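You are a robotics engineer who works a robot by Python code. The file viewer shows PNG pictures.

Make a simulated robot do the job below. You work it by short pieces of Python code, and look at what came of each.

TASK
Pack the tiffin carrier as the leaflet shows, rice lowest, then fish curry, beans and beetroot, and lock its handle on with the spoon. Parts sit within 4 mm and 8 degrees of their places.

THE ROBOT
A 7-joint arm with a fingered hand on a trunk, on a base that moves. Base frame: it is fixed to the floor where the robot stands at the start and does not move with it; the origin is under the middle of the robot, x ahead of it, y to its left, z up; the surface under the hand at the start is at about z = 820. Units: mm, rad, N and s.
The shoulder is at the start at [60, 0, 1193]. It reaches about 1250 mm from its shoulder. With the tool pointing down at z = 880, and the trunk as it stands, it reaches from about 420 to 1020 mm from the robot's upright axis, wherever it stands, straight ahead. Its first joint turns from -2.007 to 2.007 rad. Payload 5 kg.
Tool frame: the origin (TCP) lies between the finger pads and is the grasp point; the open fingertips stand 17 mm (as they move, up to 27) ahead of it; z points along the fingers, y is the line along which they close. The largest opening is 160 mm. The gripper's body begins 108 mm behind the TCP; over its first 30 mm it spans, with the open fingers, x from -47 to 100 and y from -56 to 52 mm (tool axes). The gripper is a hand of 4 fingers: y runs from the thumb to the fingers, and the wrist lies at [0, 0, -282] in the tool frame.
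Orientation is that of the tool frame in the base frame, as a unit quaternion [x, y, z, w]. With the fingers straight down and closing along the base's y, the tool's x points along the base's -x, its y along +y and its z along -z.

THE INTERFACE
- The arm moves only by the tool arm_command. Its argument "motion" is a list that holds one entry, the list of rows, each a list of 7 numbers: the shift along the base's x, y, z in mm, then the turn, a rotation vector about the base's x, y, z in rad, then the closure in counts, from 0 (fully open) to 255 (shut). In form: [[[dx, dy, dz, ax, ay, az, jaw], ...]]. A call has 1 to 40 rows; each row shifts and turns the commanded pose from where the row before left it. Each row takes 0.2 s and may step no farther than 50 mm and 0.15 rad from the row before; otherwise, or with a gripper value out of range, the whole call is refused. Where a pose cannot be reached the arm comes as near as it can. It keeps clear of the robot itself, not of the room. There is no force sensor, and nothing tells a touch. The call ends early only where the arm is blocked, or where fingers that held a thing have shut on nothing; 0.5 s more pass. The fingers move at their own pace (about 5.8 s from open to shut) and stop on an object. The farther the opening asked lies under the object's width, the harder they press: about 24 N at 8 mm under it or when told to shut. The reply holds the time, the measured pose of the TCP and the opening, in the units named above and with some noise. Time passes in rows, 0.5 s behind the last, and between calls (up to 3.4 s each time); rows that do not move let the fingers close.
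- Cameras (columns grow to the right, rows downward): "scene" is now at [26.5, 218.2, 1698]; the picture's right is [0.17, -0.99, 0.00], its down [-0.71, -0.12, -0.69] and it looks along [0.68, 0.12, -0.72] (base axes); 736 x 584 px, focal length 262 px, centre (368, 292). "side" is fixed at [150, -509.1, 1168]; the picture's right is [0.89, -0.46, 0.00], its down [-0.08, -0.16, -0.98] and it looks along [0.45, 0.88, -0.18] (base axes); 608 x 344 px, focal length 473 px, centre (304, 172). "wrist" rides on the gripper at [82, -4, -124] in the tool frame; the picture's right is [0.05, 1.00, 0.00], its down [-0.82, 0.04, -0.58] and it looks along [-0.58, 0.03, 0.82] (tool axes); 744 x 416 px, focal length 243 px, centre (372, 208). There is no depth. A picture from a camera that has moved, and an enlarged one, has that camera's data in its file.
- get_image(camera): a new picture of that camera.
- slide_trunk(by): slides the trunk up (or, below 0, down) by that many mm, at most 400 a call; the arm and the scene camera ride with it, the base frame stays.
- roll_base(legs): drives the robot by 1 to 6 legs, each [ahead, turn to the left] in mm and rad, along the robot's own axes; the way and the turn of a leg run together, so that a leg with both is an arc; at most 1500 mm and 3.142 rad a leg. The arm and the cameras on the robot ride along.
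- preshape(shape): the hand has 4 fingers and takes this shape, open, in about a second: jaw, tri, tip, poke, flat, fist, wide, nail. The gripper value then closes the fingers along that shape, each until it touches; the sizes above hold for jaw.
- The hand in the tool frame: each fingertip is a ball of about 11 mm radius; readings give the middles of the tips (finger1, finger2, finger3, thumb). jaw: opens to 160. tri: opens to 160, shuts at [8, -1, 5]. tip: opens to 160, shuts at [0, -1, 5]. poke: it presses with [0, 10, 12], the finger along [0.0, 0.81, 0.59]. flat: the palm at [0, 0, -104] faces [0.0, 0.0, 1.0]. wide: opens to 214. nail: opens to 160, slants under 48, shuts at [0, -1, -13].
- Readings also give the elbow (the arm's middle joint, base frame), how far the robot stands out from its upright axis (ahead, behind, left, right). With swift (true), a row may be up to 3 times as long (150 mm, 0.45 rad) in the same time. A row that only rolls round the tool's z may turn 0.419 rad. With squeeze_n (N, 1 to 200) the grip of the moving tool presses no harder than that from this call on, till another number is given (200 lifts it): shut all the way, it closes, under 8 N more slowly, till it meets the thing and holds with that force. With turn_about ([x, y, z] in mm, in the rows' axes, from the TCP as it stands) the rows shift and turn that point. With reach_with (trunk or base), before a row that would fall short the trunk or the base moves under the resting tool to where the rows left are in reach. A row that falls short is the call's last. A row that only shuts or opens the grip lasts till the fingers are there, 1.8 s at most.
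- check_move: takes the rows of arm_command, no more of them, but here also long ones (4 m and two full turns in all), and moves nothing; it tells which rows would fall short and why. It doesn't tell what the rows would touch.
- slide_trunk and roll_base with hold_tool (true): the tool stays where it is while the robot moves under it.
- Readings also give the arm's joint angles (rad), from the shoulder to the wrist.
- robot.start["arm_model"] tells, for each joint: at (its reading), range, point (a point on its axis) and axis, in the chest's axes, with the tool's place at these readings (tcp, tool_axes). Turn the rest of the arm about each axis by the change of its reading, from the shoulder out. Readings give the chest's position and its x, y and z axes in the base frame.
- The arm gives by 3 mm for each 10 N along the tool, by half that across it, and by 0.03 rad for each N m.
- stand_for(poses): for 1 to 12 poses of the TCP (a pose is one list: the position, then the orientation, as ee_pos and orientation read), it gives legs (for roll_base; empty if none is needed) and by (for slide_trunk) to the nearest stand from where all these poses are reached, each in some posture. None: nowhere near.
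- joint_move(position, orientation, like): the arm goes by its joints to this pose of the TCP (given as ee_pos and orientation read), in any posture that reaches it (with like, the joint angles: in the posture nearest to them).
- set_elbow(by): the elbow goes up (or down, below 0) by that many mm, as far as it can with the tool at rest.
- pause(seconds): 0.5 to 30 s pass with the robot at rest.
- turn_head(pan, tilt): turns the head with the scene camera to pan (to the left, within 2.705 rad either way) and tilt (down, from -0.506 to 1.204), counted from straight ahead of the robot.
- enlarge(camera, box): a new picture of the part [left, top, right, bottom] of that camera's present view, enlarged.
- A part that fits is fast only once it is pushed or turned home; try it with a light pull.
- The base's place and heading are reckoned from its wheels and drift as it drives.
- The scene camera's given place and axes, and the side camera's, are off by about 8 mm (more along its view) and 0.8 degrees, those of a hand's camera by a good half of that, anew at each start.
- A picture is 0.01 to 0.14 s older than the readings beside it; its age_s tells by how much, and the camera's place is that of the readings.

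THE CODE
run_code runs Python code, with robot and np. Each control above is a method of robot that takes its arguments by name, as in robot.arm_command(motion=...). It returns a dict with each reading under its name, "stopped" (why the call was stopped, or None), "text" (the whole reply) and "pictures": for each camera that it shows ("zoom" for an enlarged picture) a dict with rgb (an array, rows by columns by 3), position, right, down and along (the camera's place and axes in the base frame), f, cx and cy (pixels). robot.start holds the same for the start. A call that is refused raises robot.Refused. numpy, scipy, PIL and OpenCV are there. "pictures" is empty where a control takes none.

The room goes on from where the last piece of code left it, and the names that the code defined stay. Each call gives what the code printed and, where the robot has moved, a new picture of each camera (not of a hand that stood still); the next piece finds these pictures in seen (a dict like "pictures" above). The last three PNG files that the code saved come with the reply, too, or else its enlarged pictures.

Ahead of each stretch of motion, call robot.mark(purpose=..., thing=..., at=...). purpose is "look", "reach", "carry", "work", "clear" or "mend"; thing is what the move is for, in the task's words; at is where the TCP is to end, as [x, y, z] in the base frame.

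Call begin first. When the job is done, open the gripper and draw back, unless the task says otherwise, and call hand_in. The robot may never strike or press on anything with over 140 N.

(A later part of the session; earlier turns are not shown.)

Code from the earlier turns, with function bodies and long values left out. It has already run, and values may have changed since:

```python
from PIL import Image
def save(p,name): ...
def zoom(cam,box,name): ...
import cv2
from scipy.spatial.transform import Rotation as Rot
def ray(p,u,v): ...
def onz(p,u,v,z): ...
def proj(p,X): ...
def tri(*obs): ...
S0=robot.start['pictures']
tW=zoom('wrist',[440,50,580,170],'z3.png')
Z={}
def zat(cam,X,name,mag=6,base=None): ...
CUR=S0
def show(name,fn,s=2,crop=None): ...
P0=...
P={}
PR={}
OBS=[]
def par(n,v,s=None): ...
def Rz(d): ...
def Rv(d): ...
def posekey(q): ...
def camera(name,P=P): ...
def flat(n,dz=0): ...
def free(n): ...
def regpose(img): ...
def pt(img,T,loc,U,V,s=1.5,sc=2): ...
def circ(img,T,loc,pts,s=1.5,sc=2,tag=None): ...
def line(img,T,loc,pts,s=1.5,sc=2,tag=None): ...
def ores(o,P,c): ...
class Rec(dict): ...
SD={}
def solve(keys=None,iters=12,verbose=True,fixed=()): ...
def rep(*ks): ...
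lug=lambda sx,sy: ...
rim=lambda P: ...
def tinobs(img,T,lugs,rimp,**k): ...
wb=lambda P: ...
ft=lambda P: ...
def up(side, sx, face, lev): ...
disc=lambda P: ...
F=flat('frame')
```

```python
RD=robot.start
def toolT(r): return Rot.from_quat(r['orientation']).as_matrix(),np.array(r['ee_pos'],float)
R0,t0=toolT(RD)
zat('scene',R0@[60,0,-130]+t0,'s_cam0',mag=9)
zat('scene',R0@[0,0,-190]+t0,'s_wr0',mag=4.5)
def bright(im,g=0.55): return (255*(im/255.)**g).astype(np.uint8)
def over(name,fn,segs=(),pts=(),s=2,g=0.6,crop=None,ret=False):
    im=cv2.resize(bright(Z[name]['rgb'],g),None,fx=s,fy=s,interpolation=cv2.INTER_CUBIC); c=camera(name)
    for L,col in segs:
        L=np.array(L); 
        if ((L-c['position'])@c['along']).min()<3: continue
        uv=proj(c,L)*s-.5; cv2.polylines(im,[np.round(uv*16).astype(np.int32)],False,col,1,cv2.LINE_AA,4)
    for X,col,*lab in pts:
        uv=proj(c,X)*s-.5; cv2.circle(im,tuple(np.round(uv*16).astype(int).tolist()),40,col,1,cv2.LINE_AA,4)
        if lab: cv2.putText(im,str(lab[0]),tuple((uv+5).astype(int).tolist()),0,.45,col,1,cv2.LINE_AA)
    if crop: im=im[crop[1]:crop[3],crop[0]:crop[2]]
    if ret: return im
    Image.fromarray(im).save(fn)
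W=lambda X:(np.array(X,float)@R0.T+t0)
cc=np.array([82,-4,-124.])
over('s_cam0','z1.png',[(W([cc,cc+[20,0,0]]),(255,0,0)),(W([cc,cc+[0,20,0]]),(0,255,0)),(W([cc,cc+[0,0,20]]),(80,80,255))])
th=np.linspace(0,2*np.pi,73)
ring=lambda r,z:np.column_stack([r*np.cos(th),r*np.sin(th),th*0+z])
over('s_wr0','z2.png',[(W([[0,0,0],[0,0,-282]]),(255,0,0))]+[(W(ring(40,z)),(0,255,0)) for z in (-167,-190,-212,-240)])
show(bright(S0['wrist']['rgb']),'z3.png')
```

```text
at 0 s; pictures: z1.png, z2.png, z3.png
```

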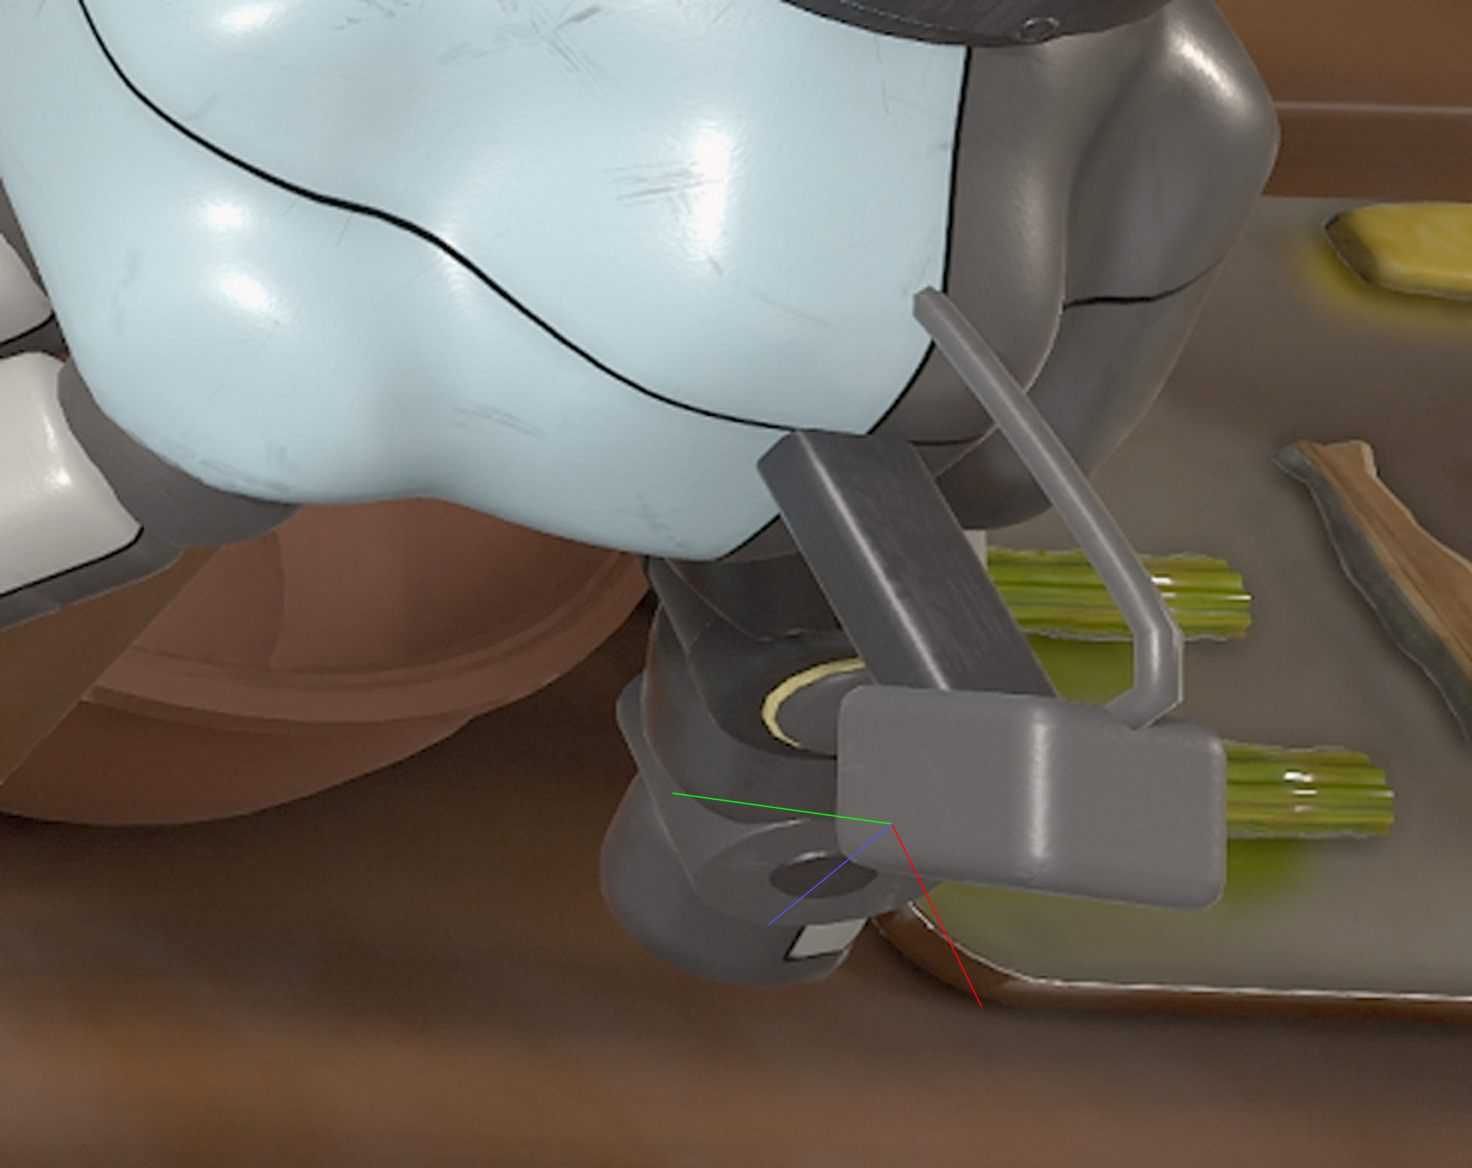

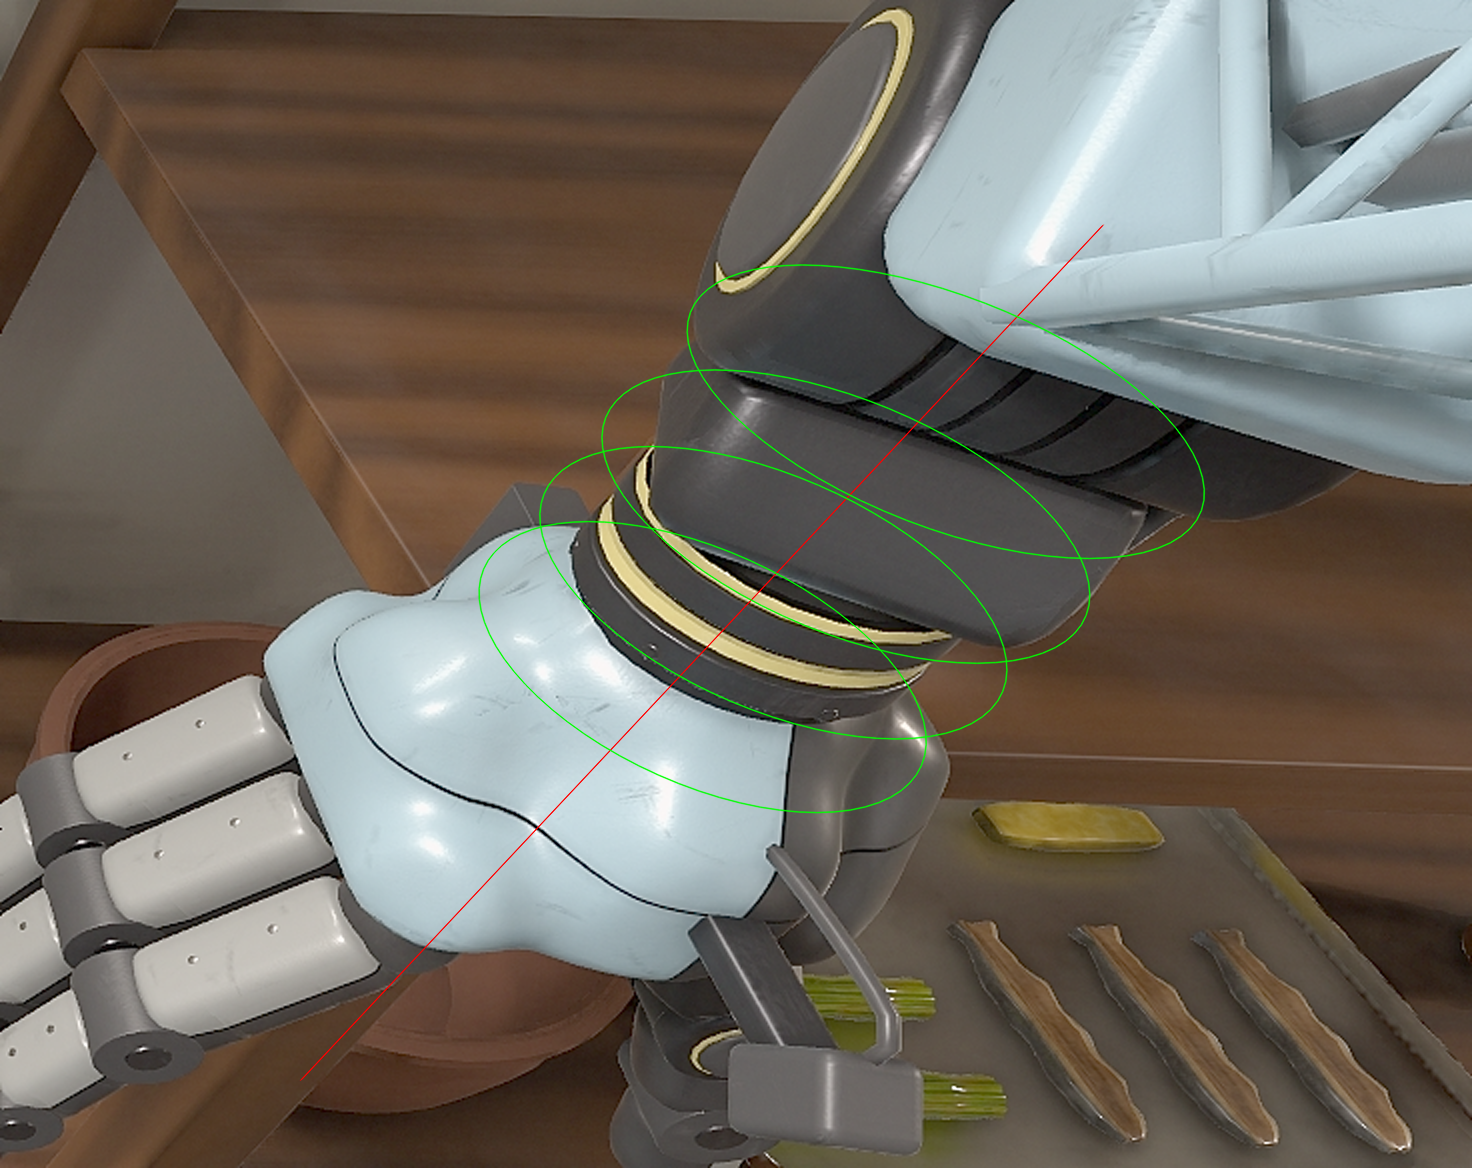

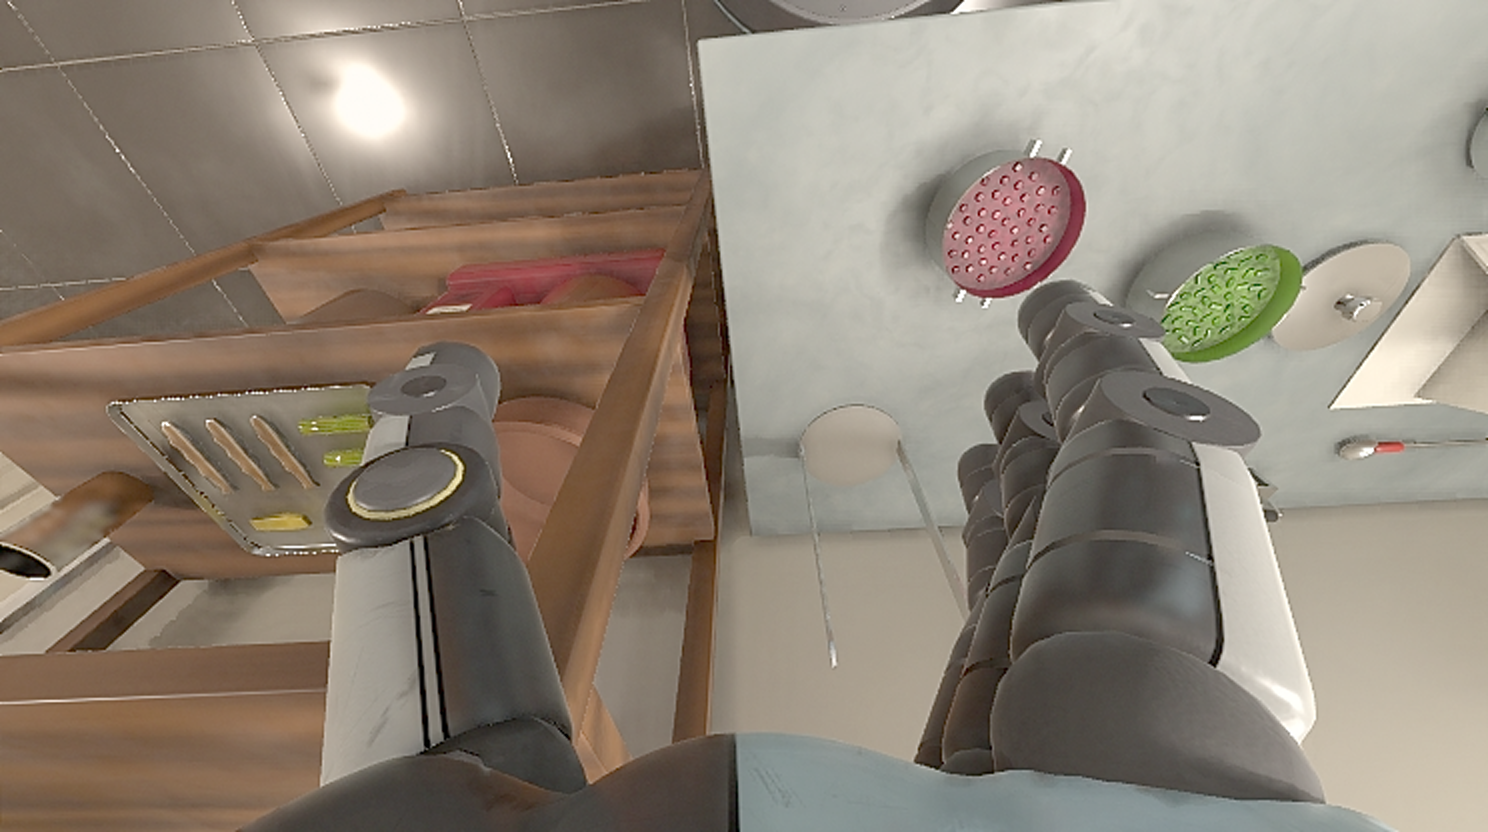

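```python
for k,n in (('scene','S0'),('side','D0'),('wrist','W0')):
    Z[n]=dict(S0[k],cam=k)
cS,cD,cW=camera('S0'),camera('D0'),camera('W0')
print('leaf BR',onz(camera('s_rice'),419,144,821),'leaf top R',tri((cS,303.5,291.7),(cD,260,125)),'top L',tri((cS,178,289),(cD,192,117)))
print('leaf base back',onz(camera('s_beans'),41,92,822))
print('spoon bowl',tri((cW,679,224),(cD,283,219)))
print('shelf board back-left',tri((camera('s_frame'),598,266),(cW,355,270)))
# post: side-camera vertical edges against wrist-camera edges
def plane(c,a,b):
    o,d1=ray(c,*a);_,d2=ray(c,*b);n=np.cross(d1,d2);return o,n/np.linalg.norm(n)
def rayplane(c,uv,pl):
    o,d=ray(c,*uv);return o+d*((pl[0]-o)@pl[1])/(d@pl[1])
for e in (((348,135),(285,365)),((322,152),(266,285))):
    pl=plane(cW,*e); print([rayplane(cD,uv,pl) for uv in ((492,100),(523,100),(540,100))])
print('chest corner',tri((cS,375,448),(cD,78,146)))
Rb=np.array([[0,1,0],[1,0,0],[0,0,-1.]])  # tool x -> +y, tool y -> +x
CMD=[Rot.from_quat([0,1,0,0]).as_matrix(),np.array([418.9,-141.0,1155.6]),0]
def cnt(w): return float(np.clip(255*(1-w/160),0,255))
from scipy.interpolate import BSpline
def plan(pts,R1=None,jaw=None,v=160,w=0.5,rot=(0,1),jw=(0,1),n=None,start=None,nmin=3):
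    Rs,ps,js=start or CMD
    C=np.array([ps]+[np.array(p,float) for p in pts]); k=min(2,len(C)-1)
    kn=np.r_[[0]*k,np.linspace(0,1,len(C)-k+1),[1]*k]; S=BSpline(kn,C,k)(np.linspace(0,1,600))
    L=np.r_[0,np.cumsum(np.linalg.norm(np.diff(S,axis=0),axis=1))]+np.linspace(0,1e-6,600)
    R1=Rs if R1 is None else R1; jaw=js if jaw is None else jaw
    rv=Rot.from_matrix(R1@Rs.T).as_rotvec()
    n=n or max(nmin,int(np.ceil(max(L[-1]/v,np.linalg.norm(rv)/w)/0.2)))
    while True:
        t=(np.arange(n)+.5)/n; vel=np.minimum(1,np.minimum(t,1-t)/0.25); vel=np.sin(vel*np.pi/2); s=np.r_[0,np.cumsum(vel)]/vel.sum()
        pos=np.column_stack([np.interp(s*L[-1],L,S[:,i]) for i in range(3)])
        a=np.clip((s-rot[0])/(rot[1]-rot[0]),0,1); j=js+(jaw-js)*np.clip((s-jw[0])/(jw[1]-jw[0]),0,1)
        rows=np.column_stack([np.diff(pos,axis=0),np.diff(a)[:,None]*rv,j[1:]])
        if np.linalg.norm(rows[:,:3],axis=1).max()<49 and np.linalg.norm(rows[:,3:6],axis=1).max()<0.145: break
        n+=1
    return dict(rows=rows,end=[R1,C[-1],jaw],pos=pos,Rs=[Rot.from_rotvec(x*rv).as_matrix()@Rs for x in a])
def status(r):
    R,t=toolT(r)
    print('t',r['clock'],'stopped',r['stopped'],'pos',t,'err',t-CMD[1],'rot err deg',np.degrees(Rot.from_matrix(R@CMD[0].T).as_rotvec()),'w',r['gripper_width'])
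    print(' tips',r['fingertips'],'q',r['joint angles'],'elbow',r['elbow'],'chest',r['chest position'])
def go(pl):
    global RD,CUR
    r=robot.arm_command(motion=[pl['rows'].tolist()],**pl.get('kw',{}))
    CMD[:]=pl['end']; RD=r
    if r['pictures']: CUR={**CUR,**r['pictures']}
    status(r)
    if r['stopped']: print(r['text'])
    return r
def chk(pl): print(len(pl['rows']),robot.check_move(motion=[pl['rows'].tolist()])['text'])
def Rgrip(yaw,th,lean): return Rz(yaw)@Rv([0,-lean,0])@Rz(th)@Rb
Rr=Rgrip(P['rice'][2],15,3.5)
pl=plan([[410,60,1150],[322,480,1060],[320,497,935]],Rr,cnt(135),rot=(0.1,0.85),v=190)
chk(pl); print(pl['pos'][::2])
```

```text
leaf BR [425.29 510.36 821.  ] leaf top R (array([ 573.2 ,  529.77, 1083.75]), [1.3365556574281237, 1.3365556574280943]) top L (array([ 515.83,  942.55, 1082.08]), [1.0966719305056118, 1.0966719305057726])
leaf base back [614.05 534.84 822.  ]
spoon bowl (array([667.25, 611.33, 822.07]), [0.2473354973299411, 0.24733549733006965])
shelf board back-left (array([ 838.39, -165.77,  851.43]), [1.1854735364201638, 1.1854735364200235])
[array([ 513.48, -192.99, 1156.75]), array([ 544.99, -201.62, 1156.67]), array([ 562.68, -206.47, 1156.62])]
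[array([ 487.71, -215.63, 1157.44]), array([ 512.66, -227.03, 1157.47]), array([ 526.4 , -233.31, 1157.48])]
chest corner (array([ 172.75,  231.03, 1085.86]), [1.354120930544747, 1.3541209305446955])
20 every row is in reach
fingertips at the last pose, as now bent (base frame): [[392.0, 559.0, 933.0], [403.0, 531.0, 934.0], [415.0, 504.0, 934.0], [236.0, 461.0, 926.0]]
[[ 418.9  -141.   1155.6 ]
 [ 417.55 -114.05 1154.67]
 [ 412.58  -43.65 1150.62]
 [ 403.58   43.42 1142.39]
 [ 391.55  130.28 1130.73]
 [ 376.72  216.22 1115.91]
 [ 359.5   301.04 1097.64]
 [ 342.51  382.83 1068.86]
 [ 327.98  454.25 1020.47]
 [ 320.93  491.01  961.27]
 [ 320.    497.    935.  ]]
at 0 s; pictures: scene, wrist, side
```

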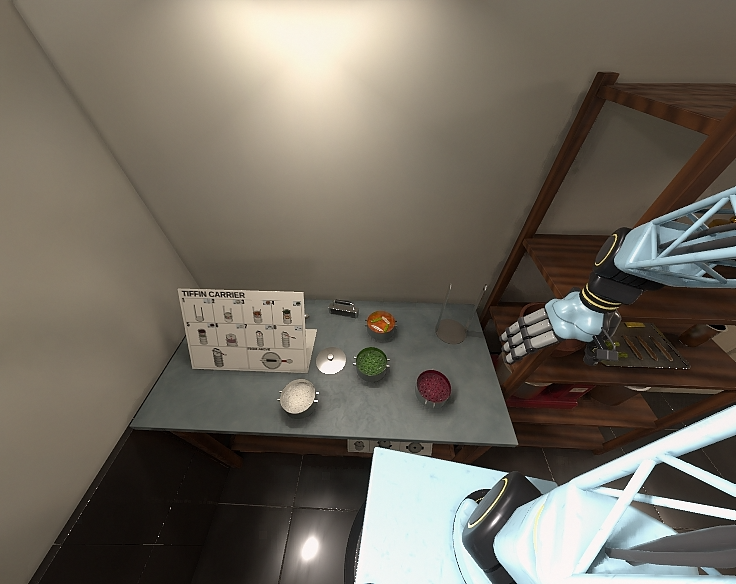

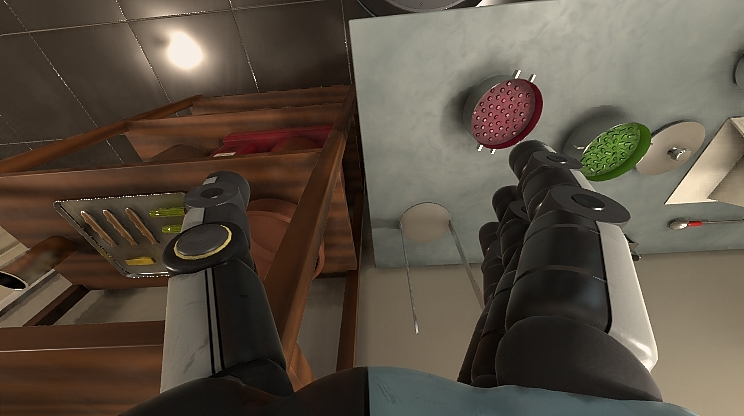

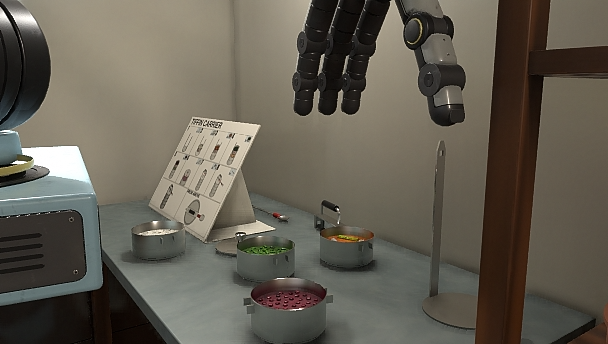

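```python
zat('wrist',[660,690,826],'w_spoon0',mag=6); zat('side',[660,690,826],'d_spoon0',mag=7); zat('side',[770,440,850],'d_handle0',mag=7); zat('scene',[770,440,850],'s_handle0',mag=9)
zat('side',[487,440,835],'d_lid0',mag=6); zat('wrist',[487,400,850],'w_lid0',mag=4); zat('scene',[667,611,826],'s_spoon0',mag=9)
zat('side',R0@[0,0,0]+t0,'d_hand0',mag=3)
robot.mark(purpose='reach',thing='rice tin',at=[324,497,871])
r=go(pl)
def snap(tag):
    for k,n in (('scene','S'),('side','D'),('wrist','W')):
        if k in RD['pictures']: Z[n+tag]=dict(RD['pictures'][k],cam=k)
        else: Z[n+tag]=dict(robot.get_image(camera=k)['pictures'][k],cam=k)
        CUR[k]=Z[n+tag]
    RDS[tag]=RD
RDS={'0':robot.start}; CUR=dict(CUR)
print(r['pictures'].keys()); snap('1')
zat('wrist',[324,497,870],'w_rice1',mag=2.2)
R1,t1=toolT(r)
zat('side',R1@[0,0,-70]+t1,'d_hand1',mag=2.4)
show('w_rice1','z1.png');show('d_hand1','z2.png')
```

```text
t 4.8 stopped None pos [320.8 497.4 935.7] err [0.8 0.4 0.7] rot err deg [ 0.07 -0.06  0.33] w 133.8
 tips [[29.8, 77.7, 6.1], [-0.6, 77.7, 6.1], [-29.8, 78.2, 6.4], [-0.1, -79.6, 5.4]] q [-0.393, 0.759, 0.906, 2.105, -1.011, 0.761, 1.578] elbow [383.8, 170.1, 1537.2] chest [-0.7, -0.5, 1194.4]
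dict_keys([])
at 5 s; pictures: scene, wrist, side, z1.png, z2.png
```

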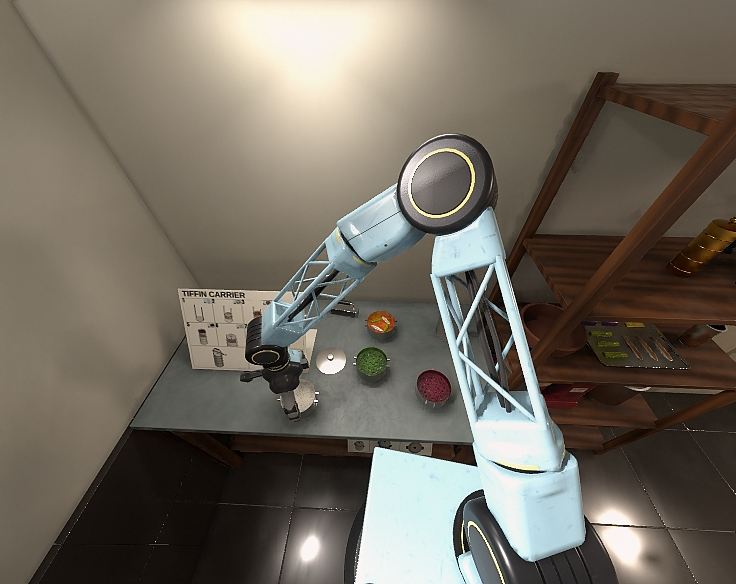

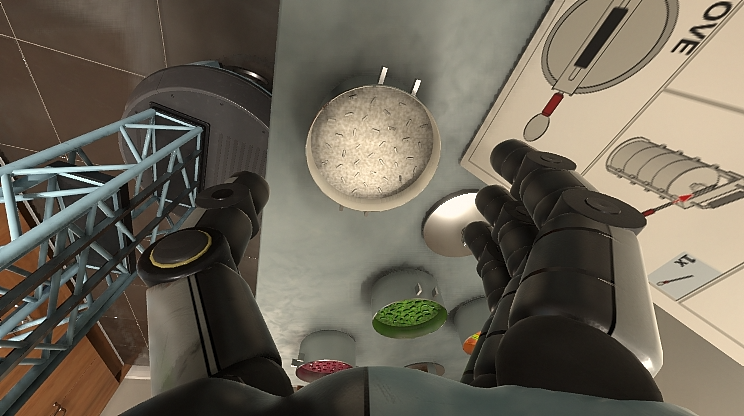

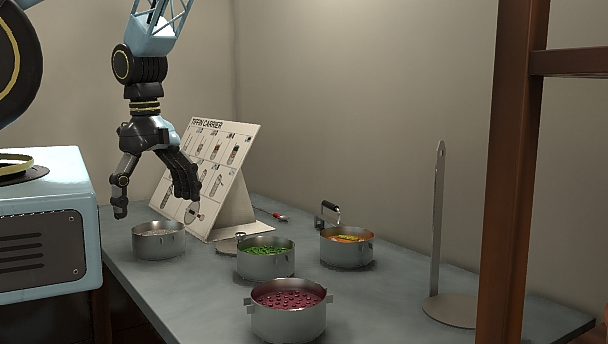

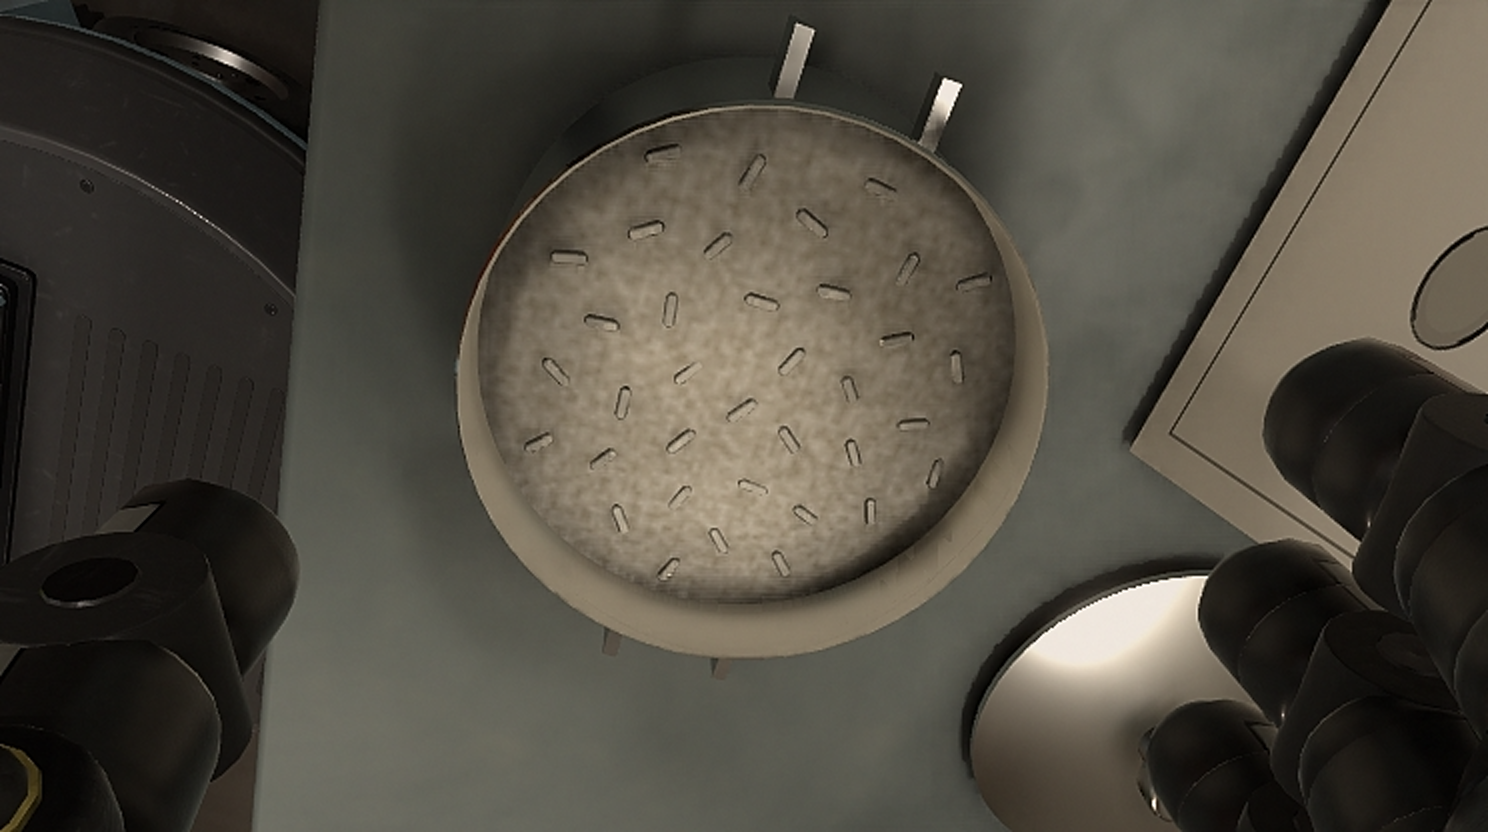

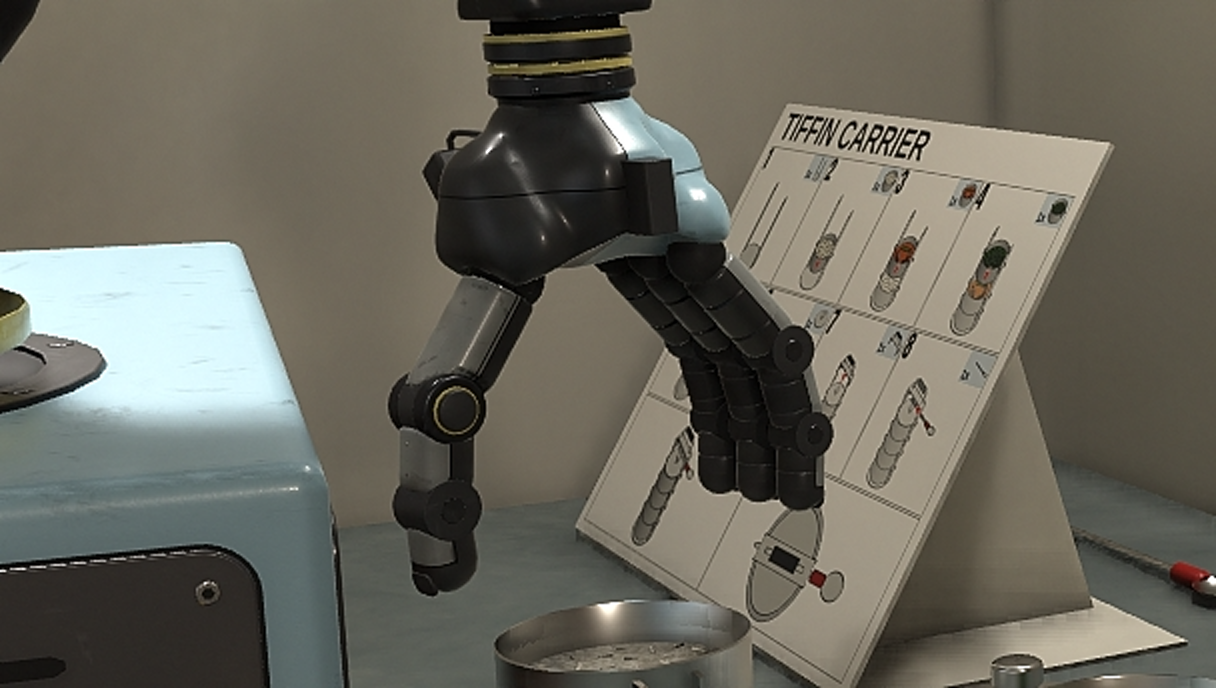

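```python
zat('wrist',[460,220,870],'w_beans1',mag=3.2)
zat('side',R1@[-20,0,-150]+t1,'d_palm1',mag=5)
zat('scene',R1@[20,0,-130]+t1,'s_palm1',mag=6)
show(bright(Z['w_beans1']['rgb'],.7),'z1.png');show(bright(Z['d_palm1']['rgb']),'z2.png');show(bright(Z['s_palm1']['rgb']),'z3.png')
print([ (k,Z[k]['position']) for k in ('W1','w_rice1','w_beans1','S1','s_palm1')])
```

```text
[('W1', array([ 277.2,  569.8, 1058.1])), ('w_rice1', array([ 277.2,  569.8, 1058.1])), ('w_beans1', array([ 277.2,  569.8, 1058.1])), ('S1', array([  26.3,  218.5, 1698.3])), ('s_palm1', array([  26.3,  218.5, 1698.3]))]
at 5 s; pictures: z1.png, z2.png, z3.png
```

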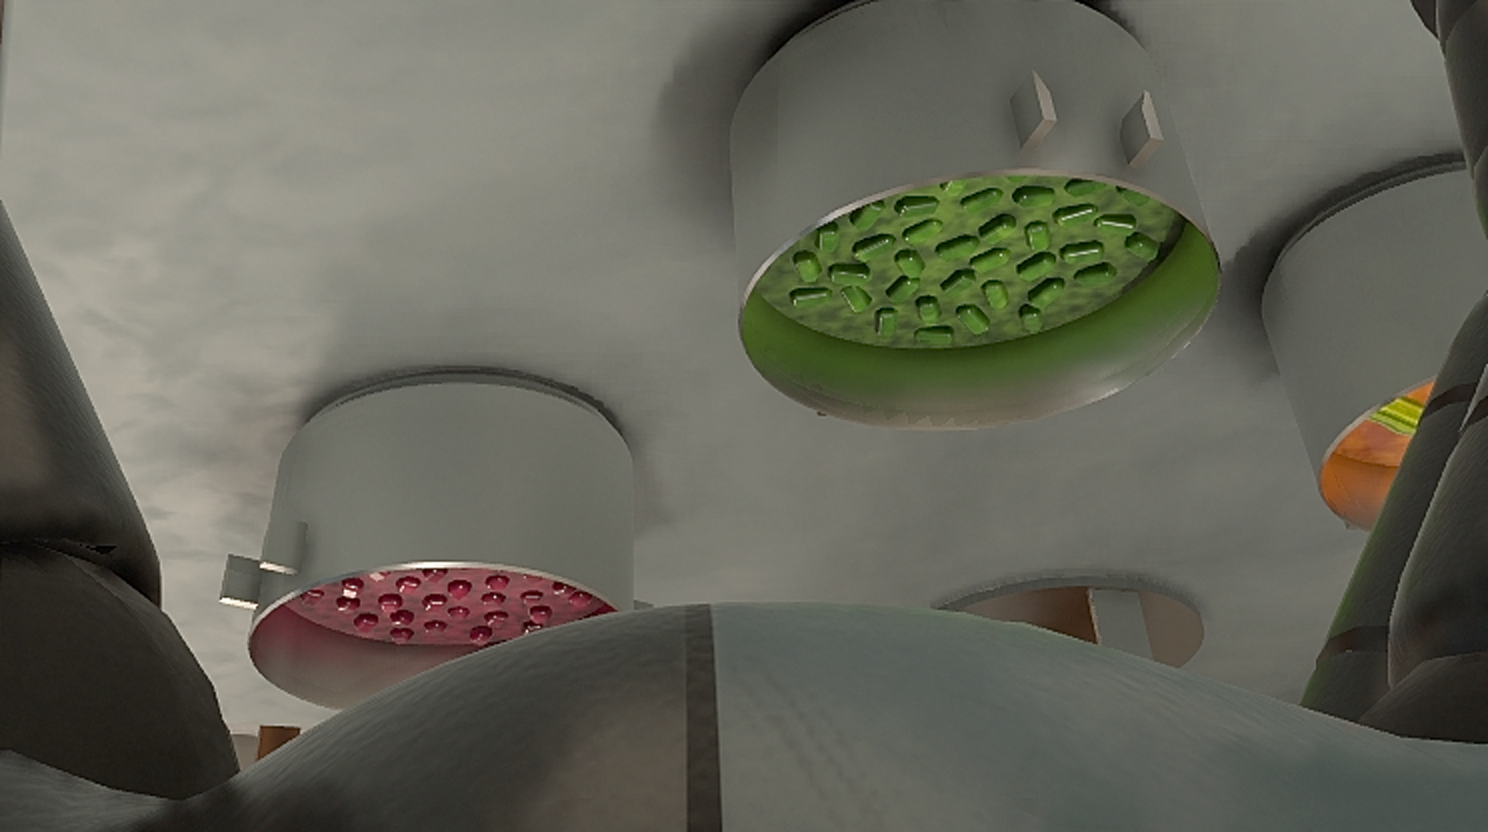

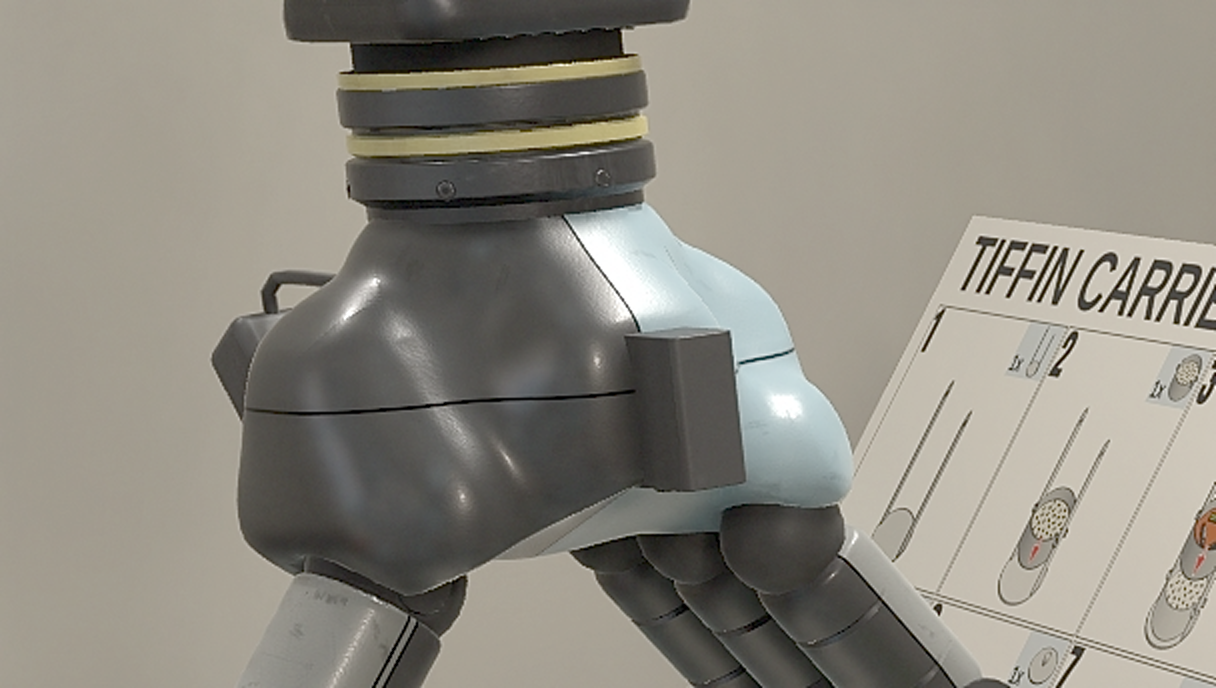

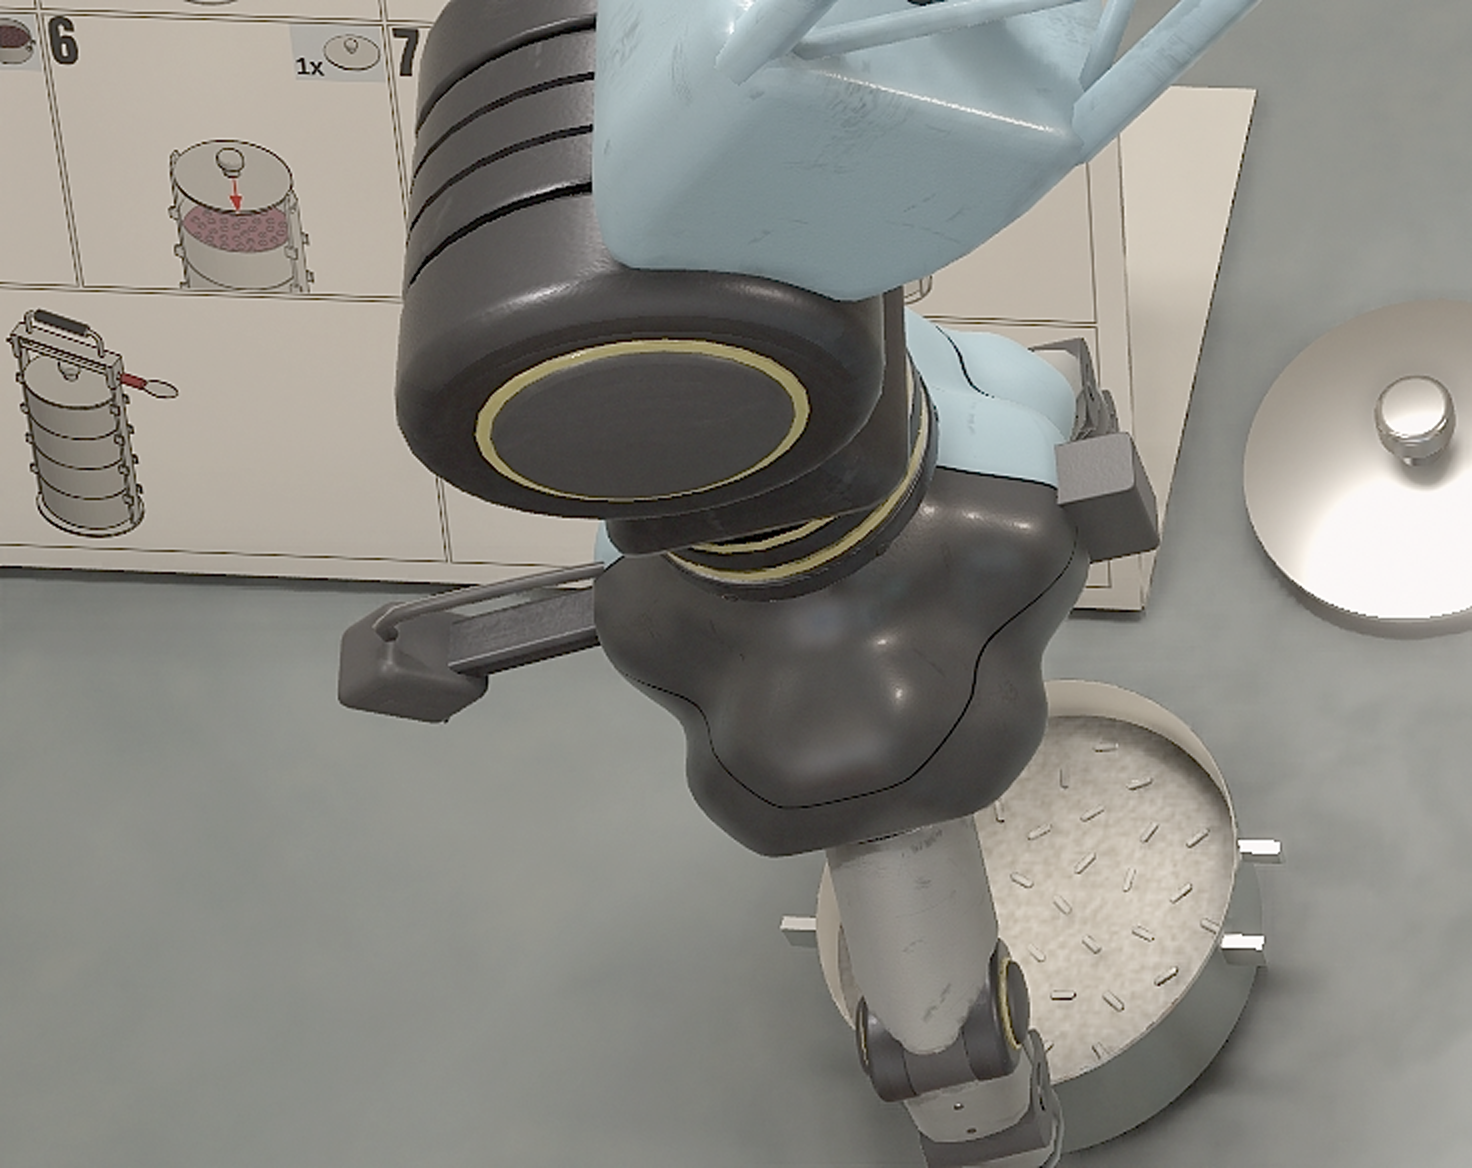

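```python
tinobs('w_rice1',flat('rice'),{(-1,1):(806,26),(1,1):(952,81),(-1,-1):(609,654),(1,-1):(718,678)},[(760,104),(456,385),(745,658),(1048,370)])
tinobs('w_beans1',flat('beans'),{(-1,1):(1049,120),(1,1):(1156,139)},[(1020,169),(738,320),(1221,270),(940,431)])
tinobs('w_beans1',flat('beet'),{(1,1):(260,564),(-1,1):(221,599)},[(450,561),(248,640)])
pt('w_beans1',F,up(1,-1,1,'base'),1091,588,s=2.5);pt('w_beans1',F,up(1,1,1,'base'),1138,591,s=2.5)
# tool pose from the hand camera's given pose (same noise parameters)
Rc0=np.array([S0['wrist'][k] for k in ('right','down','along')]).T
Rc1=np.array([Z['W1'][k] for k in ('right','down','along')]).T
np.set_printoptions(precision=4)
print(R0.T@Rc0,R0.T@(S0['wrist']['position']-t0));print(R1.T@Rc1,R1.T@(Z['W1']['position']-t1))
np.set_printoptions(precision=2)
def hand(tag):
    k='h_'+tag
    if k not in P: par(k,[0]*6,[.5,.5,.5,.1,.1,.1])
    R,t=toolT(RDS[tag])
    return lambda P:(Rv(P[k][3:])@R,t+P[k][:3])
par('blk',[-60,-7,7,-140,-110],[20]*5);par('ring',[32,-180],[20,20])
blk=lambda j,k:(lambda P:[P['blk'][0],P['blk'][j],P['blk'][k]])
H0,H1=hand('0'),hand('1')
for img,T,a,uv in [('d_palm1',H1,(1,3),(672,338)),('s_palm1',H1,(1,3),(1136,488)),('d_palm1',H1,(2,3),(729,333)),('s_palm1',H1,(2,3),(1131,433)),('s_wr0',H0,(2,3),(517,485)),('d_palm1',H1,(1,4),(690,490)),('s_palm1',H1,(1,4),(1158,545)),('d_palm1',H1,(2,4),(746,482))]: pt(img,T,blk(*a),*uv,s=3)
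rg=lambda P:P['ring']
circ('d_palm1',H1,rg,[(500,151)],s=2)
def silh(img,T,loc,sgn,uv,s=2):
    def f(P):
        R,t=T(P);r,z0,z1=loc(P);o=R.T@(camera(img,P)['position']-t);a=np.arctan2(o[1],o[0])+sgn*np.arccos(r/np.hypot(o[0],o[1]))
        return [[r*np.cos(a),r*np.sin(a),z] for z in (z0,z1)]
    line(img,T,f,uv,s=s)
silh('d_palm1',H1,lambda P:(P['ring'][0],-170,-200),1,[(347,146)]);silh('d_palm1',H1,lambda P:(P['ring'][0],-170,-200),-1,[(647,127)])
print([ores(o,P,camera(o['img'])) for o in OBS[-2:]])
circ('s_wr0',H0,rg,[(598,520),(650,608),(760,672),(860,689),(920,676)],s=4)
circ('s_palm1',H1,rg,[(750,586),(880,530),(922,460)],s=4)
solve(); rep(*P)
def intool(img,T,U,V,axis,val):
    R,t=T(P);o,d=ray(camera(img),U/2,V/2);o=R.T@(o-t);d=R.T@d;return o+d*(val-o[axis])/d[axis]
for z in (-132,-135,-138): print(z,[intool('s_palm1',H1,*uv,2,z) for uv in ((560,601),(560,637))],[intool('s_cam0',H0,*uv,2,z) for uv in ((870,560),(975,560))])
```

```text
[[ 0.0523 -0.8164 -0.575 ]
 [ 0.9987  0.0432  0.0294]
 [ 0.0008 -0.5758  0.8176]] [  81.1   -4.9 -124.1]
[[ 0.0496 -0.8133 -0.5797]
 [ 0.9988  0.0415  0.0274]
 [ 0.0017 -0.5804  0.8143]] [  81.7993   -4.4822 -124.1502]
[array([7.79]), array([-7.65])]
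{'s_rice': (0.67, 1.1), 'd_rice': (0.54, 1.2), 's_beans': (0.55, 0.9), 'd_beans': (0.5, 0.8), 's_fish': (0.42, 1.0), 'd_fish': (0.83, 1.8), 's_beet': (0.29, 0.6), 'd_beet': (0.77, 2.1), 'w_beet': (0.39, 0.6), 's_frame': (0.36, 0.8), 'd_tip': (0.28, 0.6), 'd_base': (0.88, 1.3), 'w_base': (0.38, 0.6), 'w_tip': (0.29, 0.5), 'w_rice1': (0.47, 1.4), 'w_beans1': (0.48, 1.3), 'd_palm1': (0.74, 1.6), 's_palm1': (0.72, 1.5), 's_wr0': (1.7, 2.8)}
c_scene [-3.67  0.69  1.16  0.09 -0.1   0.09] +- [1.58 1.8  2.05 0.09 0.12 0.11]
c_side [-0.28  1.38  2.26  0.17  0.34 -0.07] +- [1.86 2.18 1.18 0.04 0.1  0.03]
c_wrist [ 1.07 -1.13 -3.33  0.09 -0.32  0.15] +- [0.94 1.46 1.97 0.08 0.09 0.1 ]
zt [819.64] +- [2.16]
tin [55.11 54.49 63.93 12.68  5.18 50.54  5.8 ] +- [0.1  0.95 0.11 0.07 0.12 1.61 0.97]
fr [ 56.28  59.37   9.82   3.98   4.78   3.22 250.8  266.8  241.86  61.9 ] +- [0.14 0.14 0.1  0.11 0.11 0.97 1.   1.01 1.   0.16]
frame [698.45   0.41   7.3 ] +- [0.77 0.57 0.16]
rice [324.35 499.82   7.36] +- [0.6  1.14 0.14]
fish [659.06 280.47   7.24] +- [0.61 0.68 0.23]
beans [483.69 290.25   5.78] +- [0.5  0.79 0.17]
beet [429.56  77.19  79.71] +- [0.65 0.74 0.15]
n_scene_26.5_218.2_1698.0 [-0.01  0.02  0.01 -0.   -0.   -0.  ] +- [0.48 0.49 0.49 0.07 0.07 0.08]
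n_wrist_337.3_-145.1_1279.5 [-0.17  0.33  0.37  0.05 -0.03 -0.02] +- [0.48 0.46 0.42 0.07 0.07 0.06]
n_wrist_277.2_569.8_1058.1 [-0.2  -0.23 -0.38  0.01  0.06  0.  ] +- [0.46 0.48 0.42 0.07 0.07 0.06]
blk [ -63.91   -6.76    6.24 -153.45 -124.04] +- [0.61 0.56 0.53 2.25 2.26]
ring [  28.86 -187.72] +- [0.23 2.26]
h_0 [ 0.21 -0.09  0.32  0.02  0.06  0.01] +- [0.47 0.47 0.47 0.1  0.1  0.1 ]
h_1 [ 0.17 -0.04 -0.28 -0.03  0.02 -0.01] +- [0.46 0.49 0.47 0.1  0.1  0.1 ]
n_scene_26.3_218.5_1698.3 [ 0.    0.01 -0.02  0.    0.    0.  ] +- [0.48 0.49 0.49 0.07 0.07 0.08]
-132 [array([  62.4 ,    6.44, -132.  ]), array([  62.1,   -1.9, -132. ])] [array([  58.05,   -6.04, -132.  ]), array([  56.26,  -16.54, -132.  ])]
-135 [array([  61.41,    4.88, -135.  ]), array([  61.12,   -3.43, -135.  ])] [array([  60.51,   -3.33, -135.  ]), array([  58.73,  -13.76, -135.  ])]
-138 [array([  60.43,    3.31, -138.  ]), array([  60.14,   -4.96, -138.  ])] [array([  62.97,   -0.63, -138.  ]), array([  61.2 ,  -10.98, -138.  ])]
at 5 s; pictures: none, as the robot has not moved
```

```python
def ballseg(img,X,r):
    c=camera(img);d=X-c['position'];D=np.linalg.norm(d);d/=D;a=np.cross(d,[0.1,0.2,1]);a/=np.linalg.norm(a);b=np.cross(d,a)
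    return X-d*r*r/D+r*np.sqrt(1-r*r/D/D)*(np.outer(np.cos(th),a)+np.outer(np.sin(th),b))
def tipsegs(img,tag):
    R,t=hand(tag)(P);return [(ballseg(img,R@np.array(x)+t,11),(0,255,0)) for x in RDS[tag]['fingertips']]
over('d_hand0','z1.png',tipsegs('d_hand0','0'));over('w_rice1','z2.png',tipsegs('w_rice1','1'));over('d_hand1','z3.png',tipsegs('d_hand1','1'))
```

```text
at 5 s; pictures: z1.png, z2.png, z3.png
```

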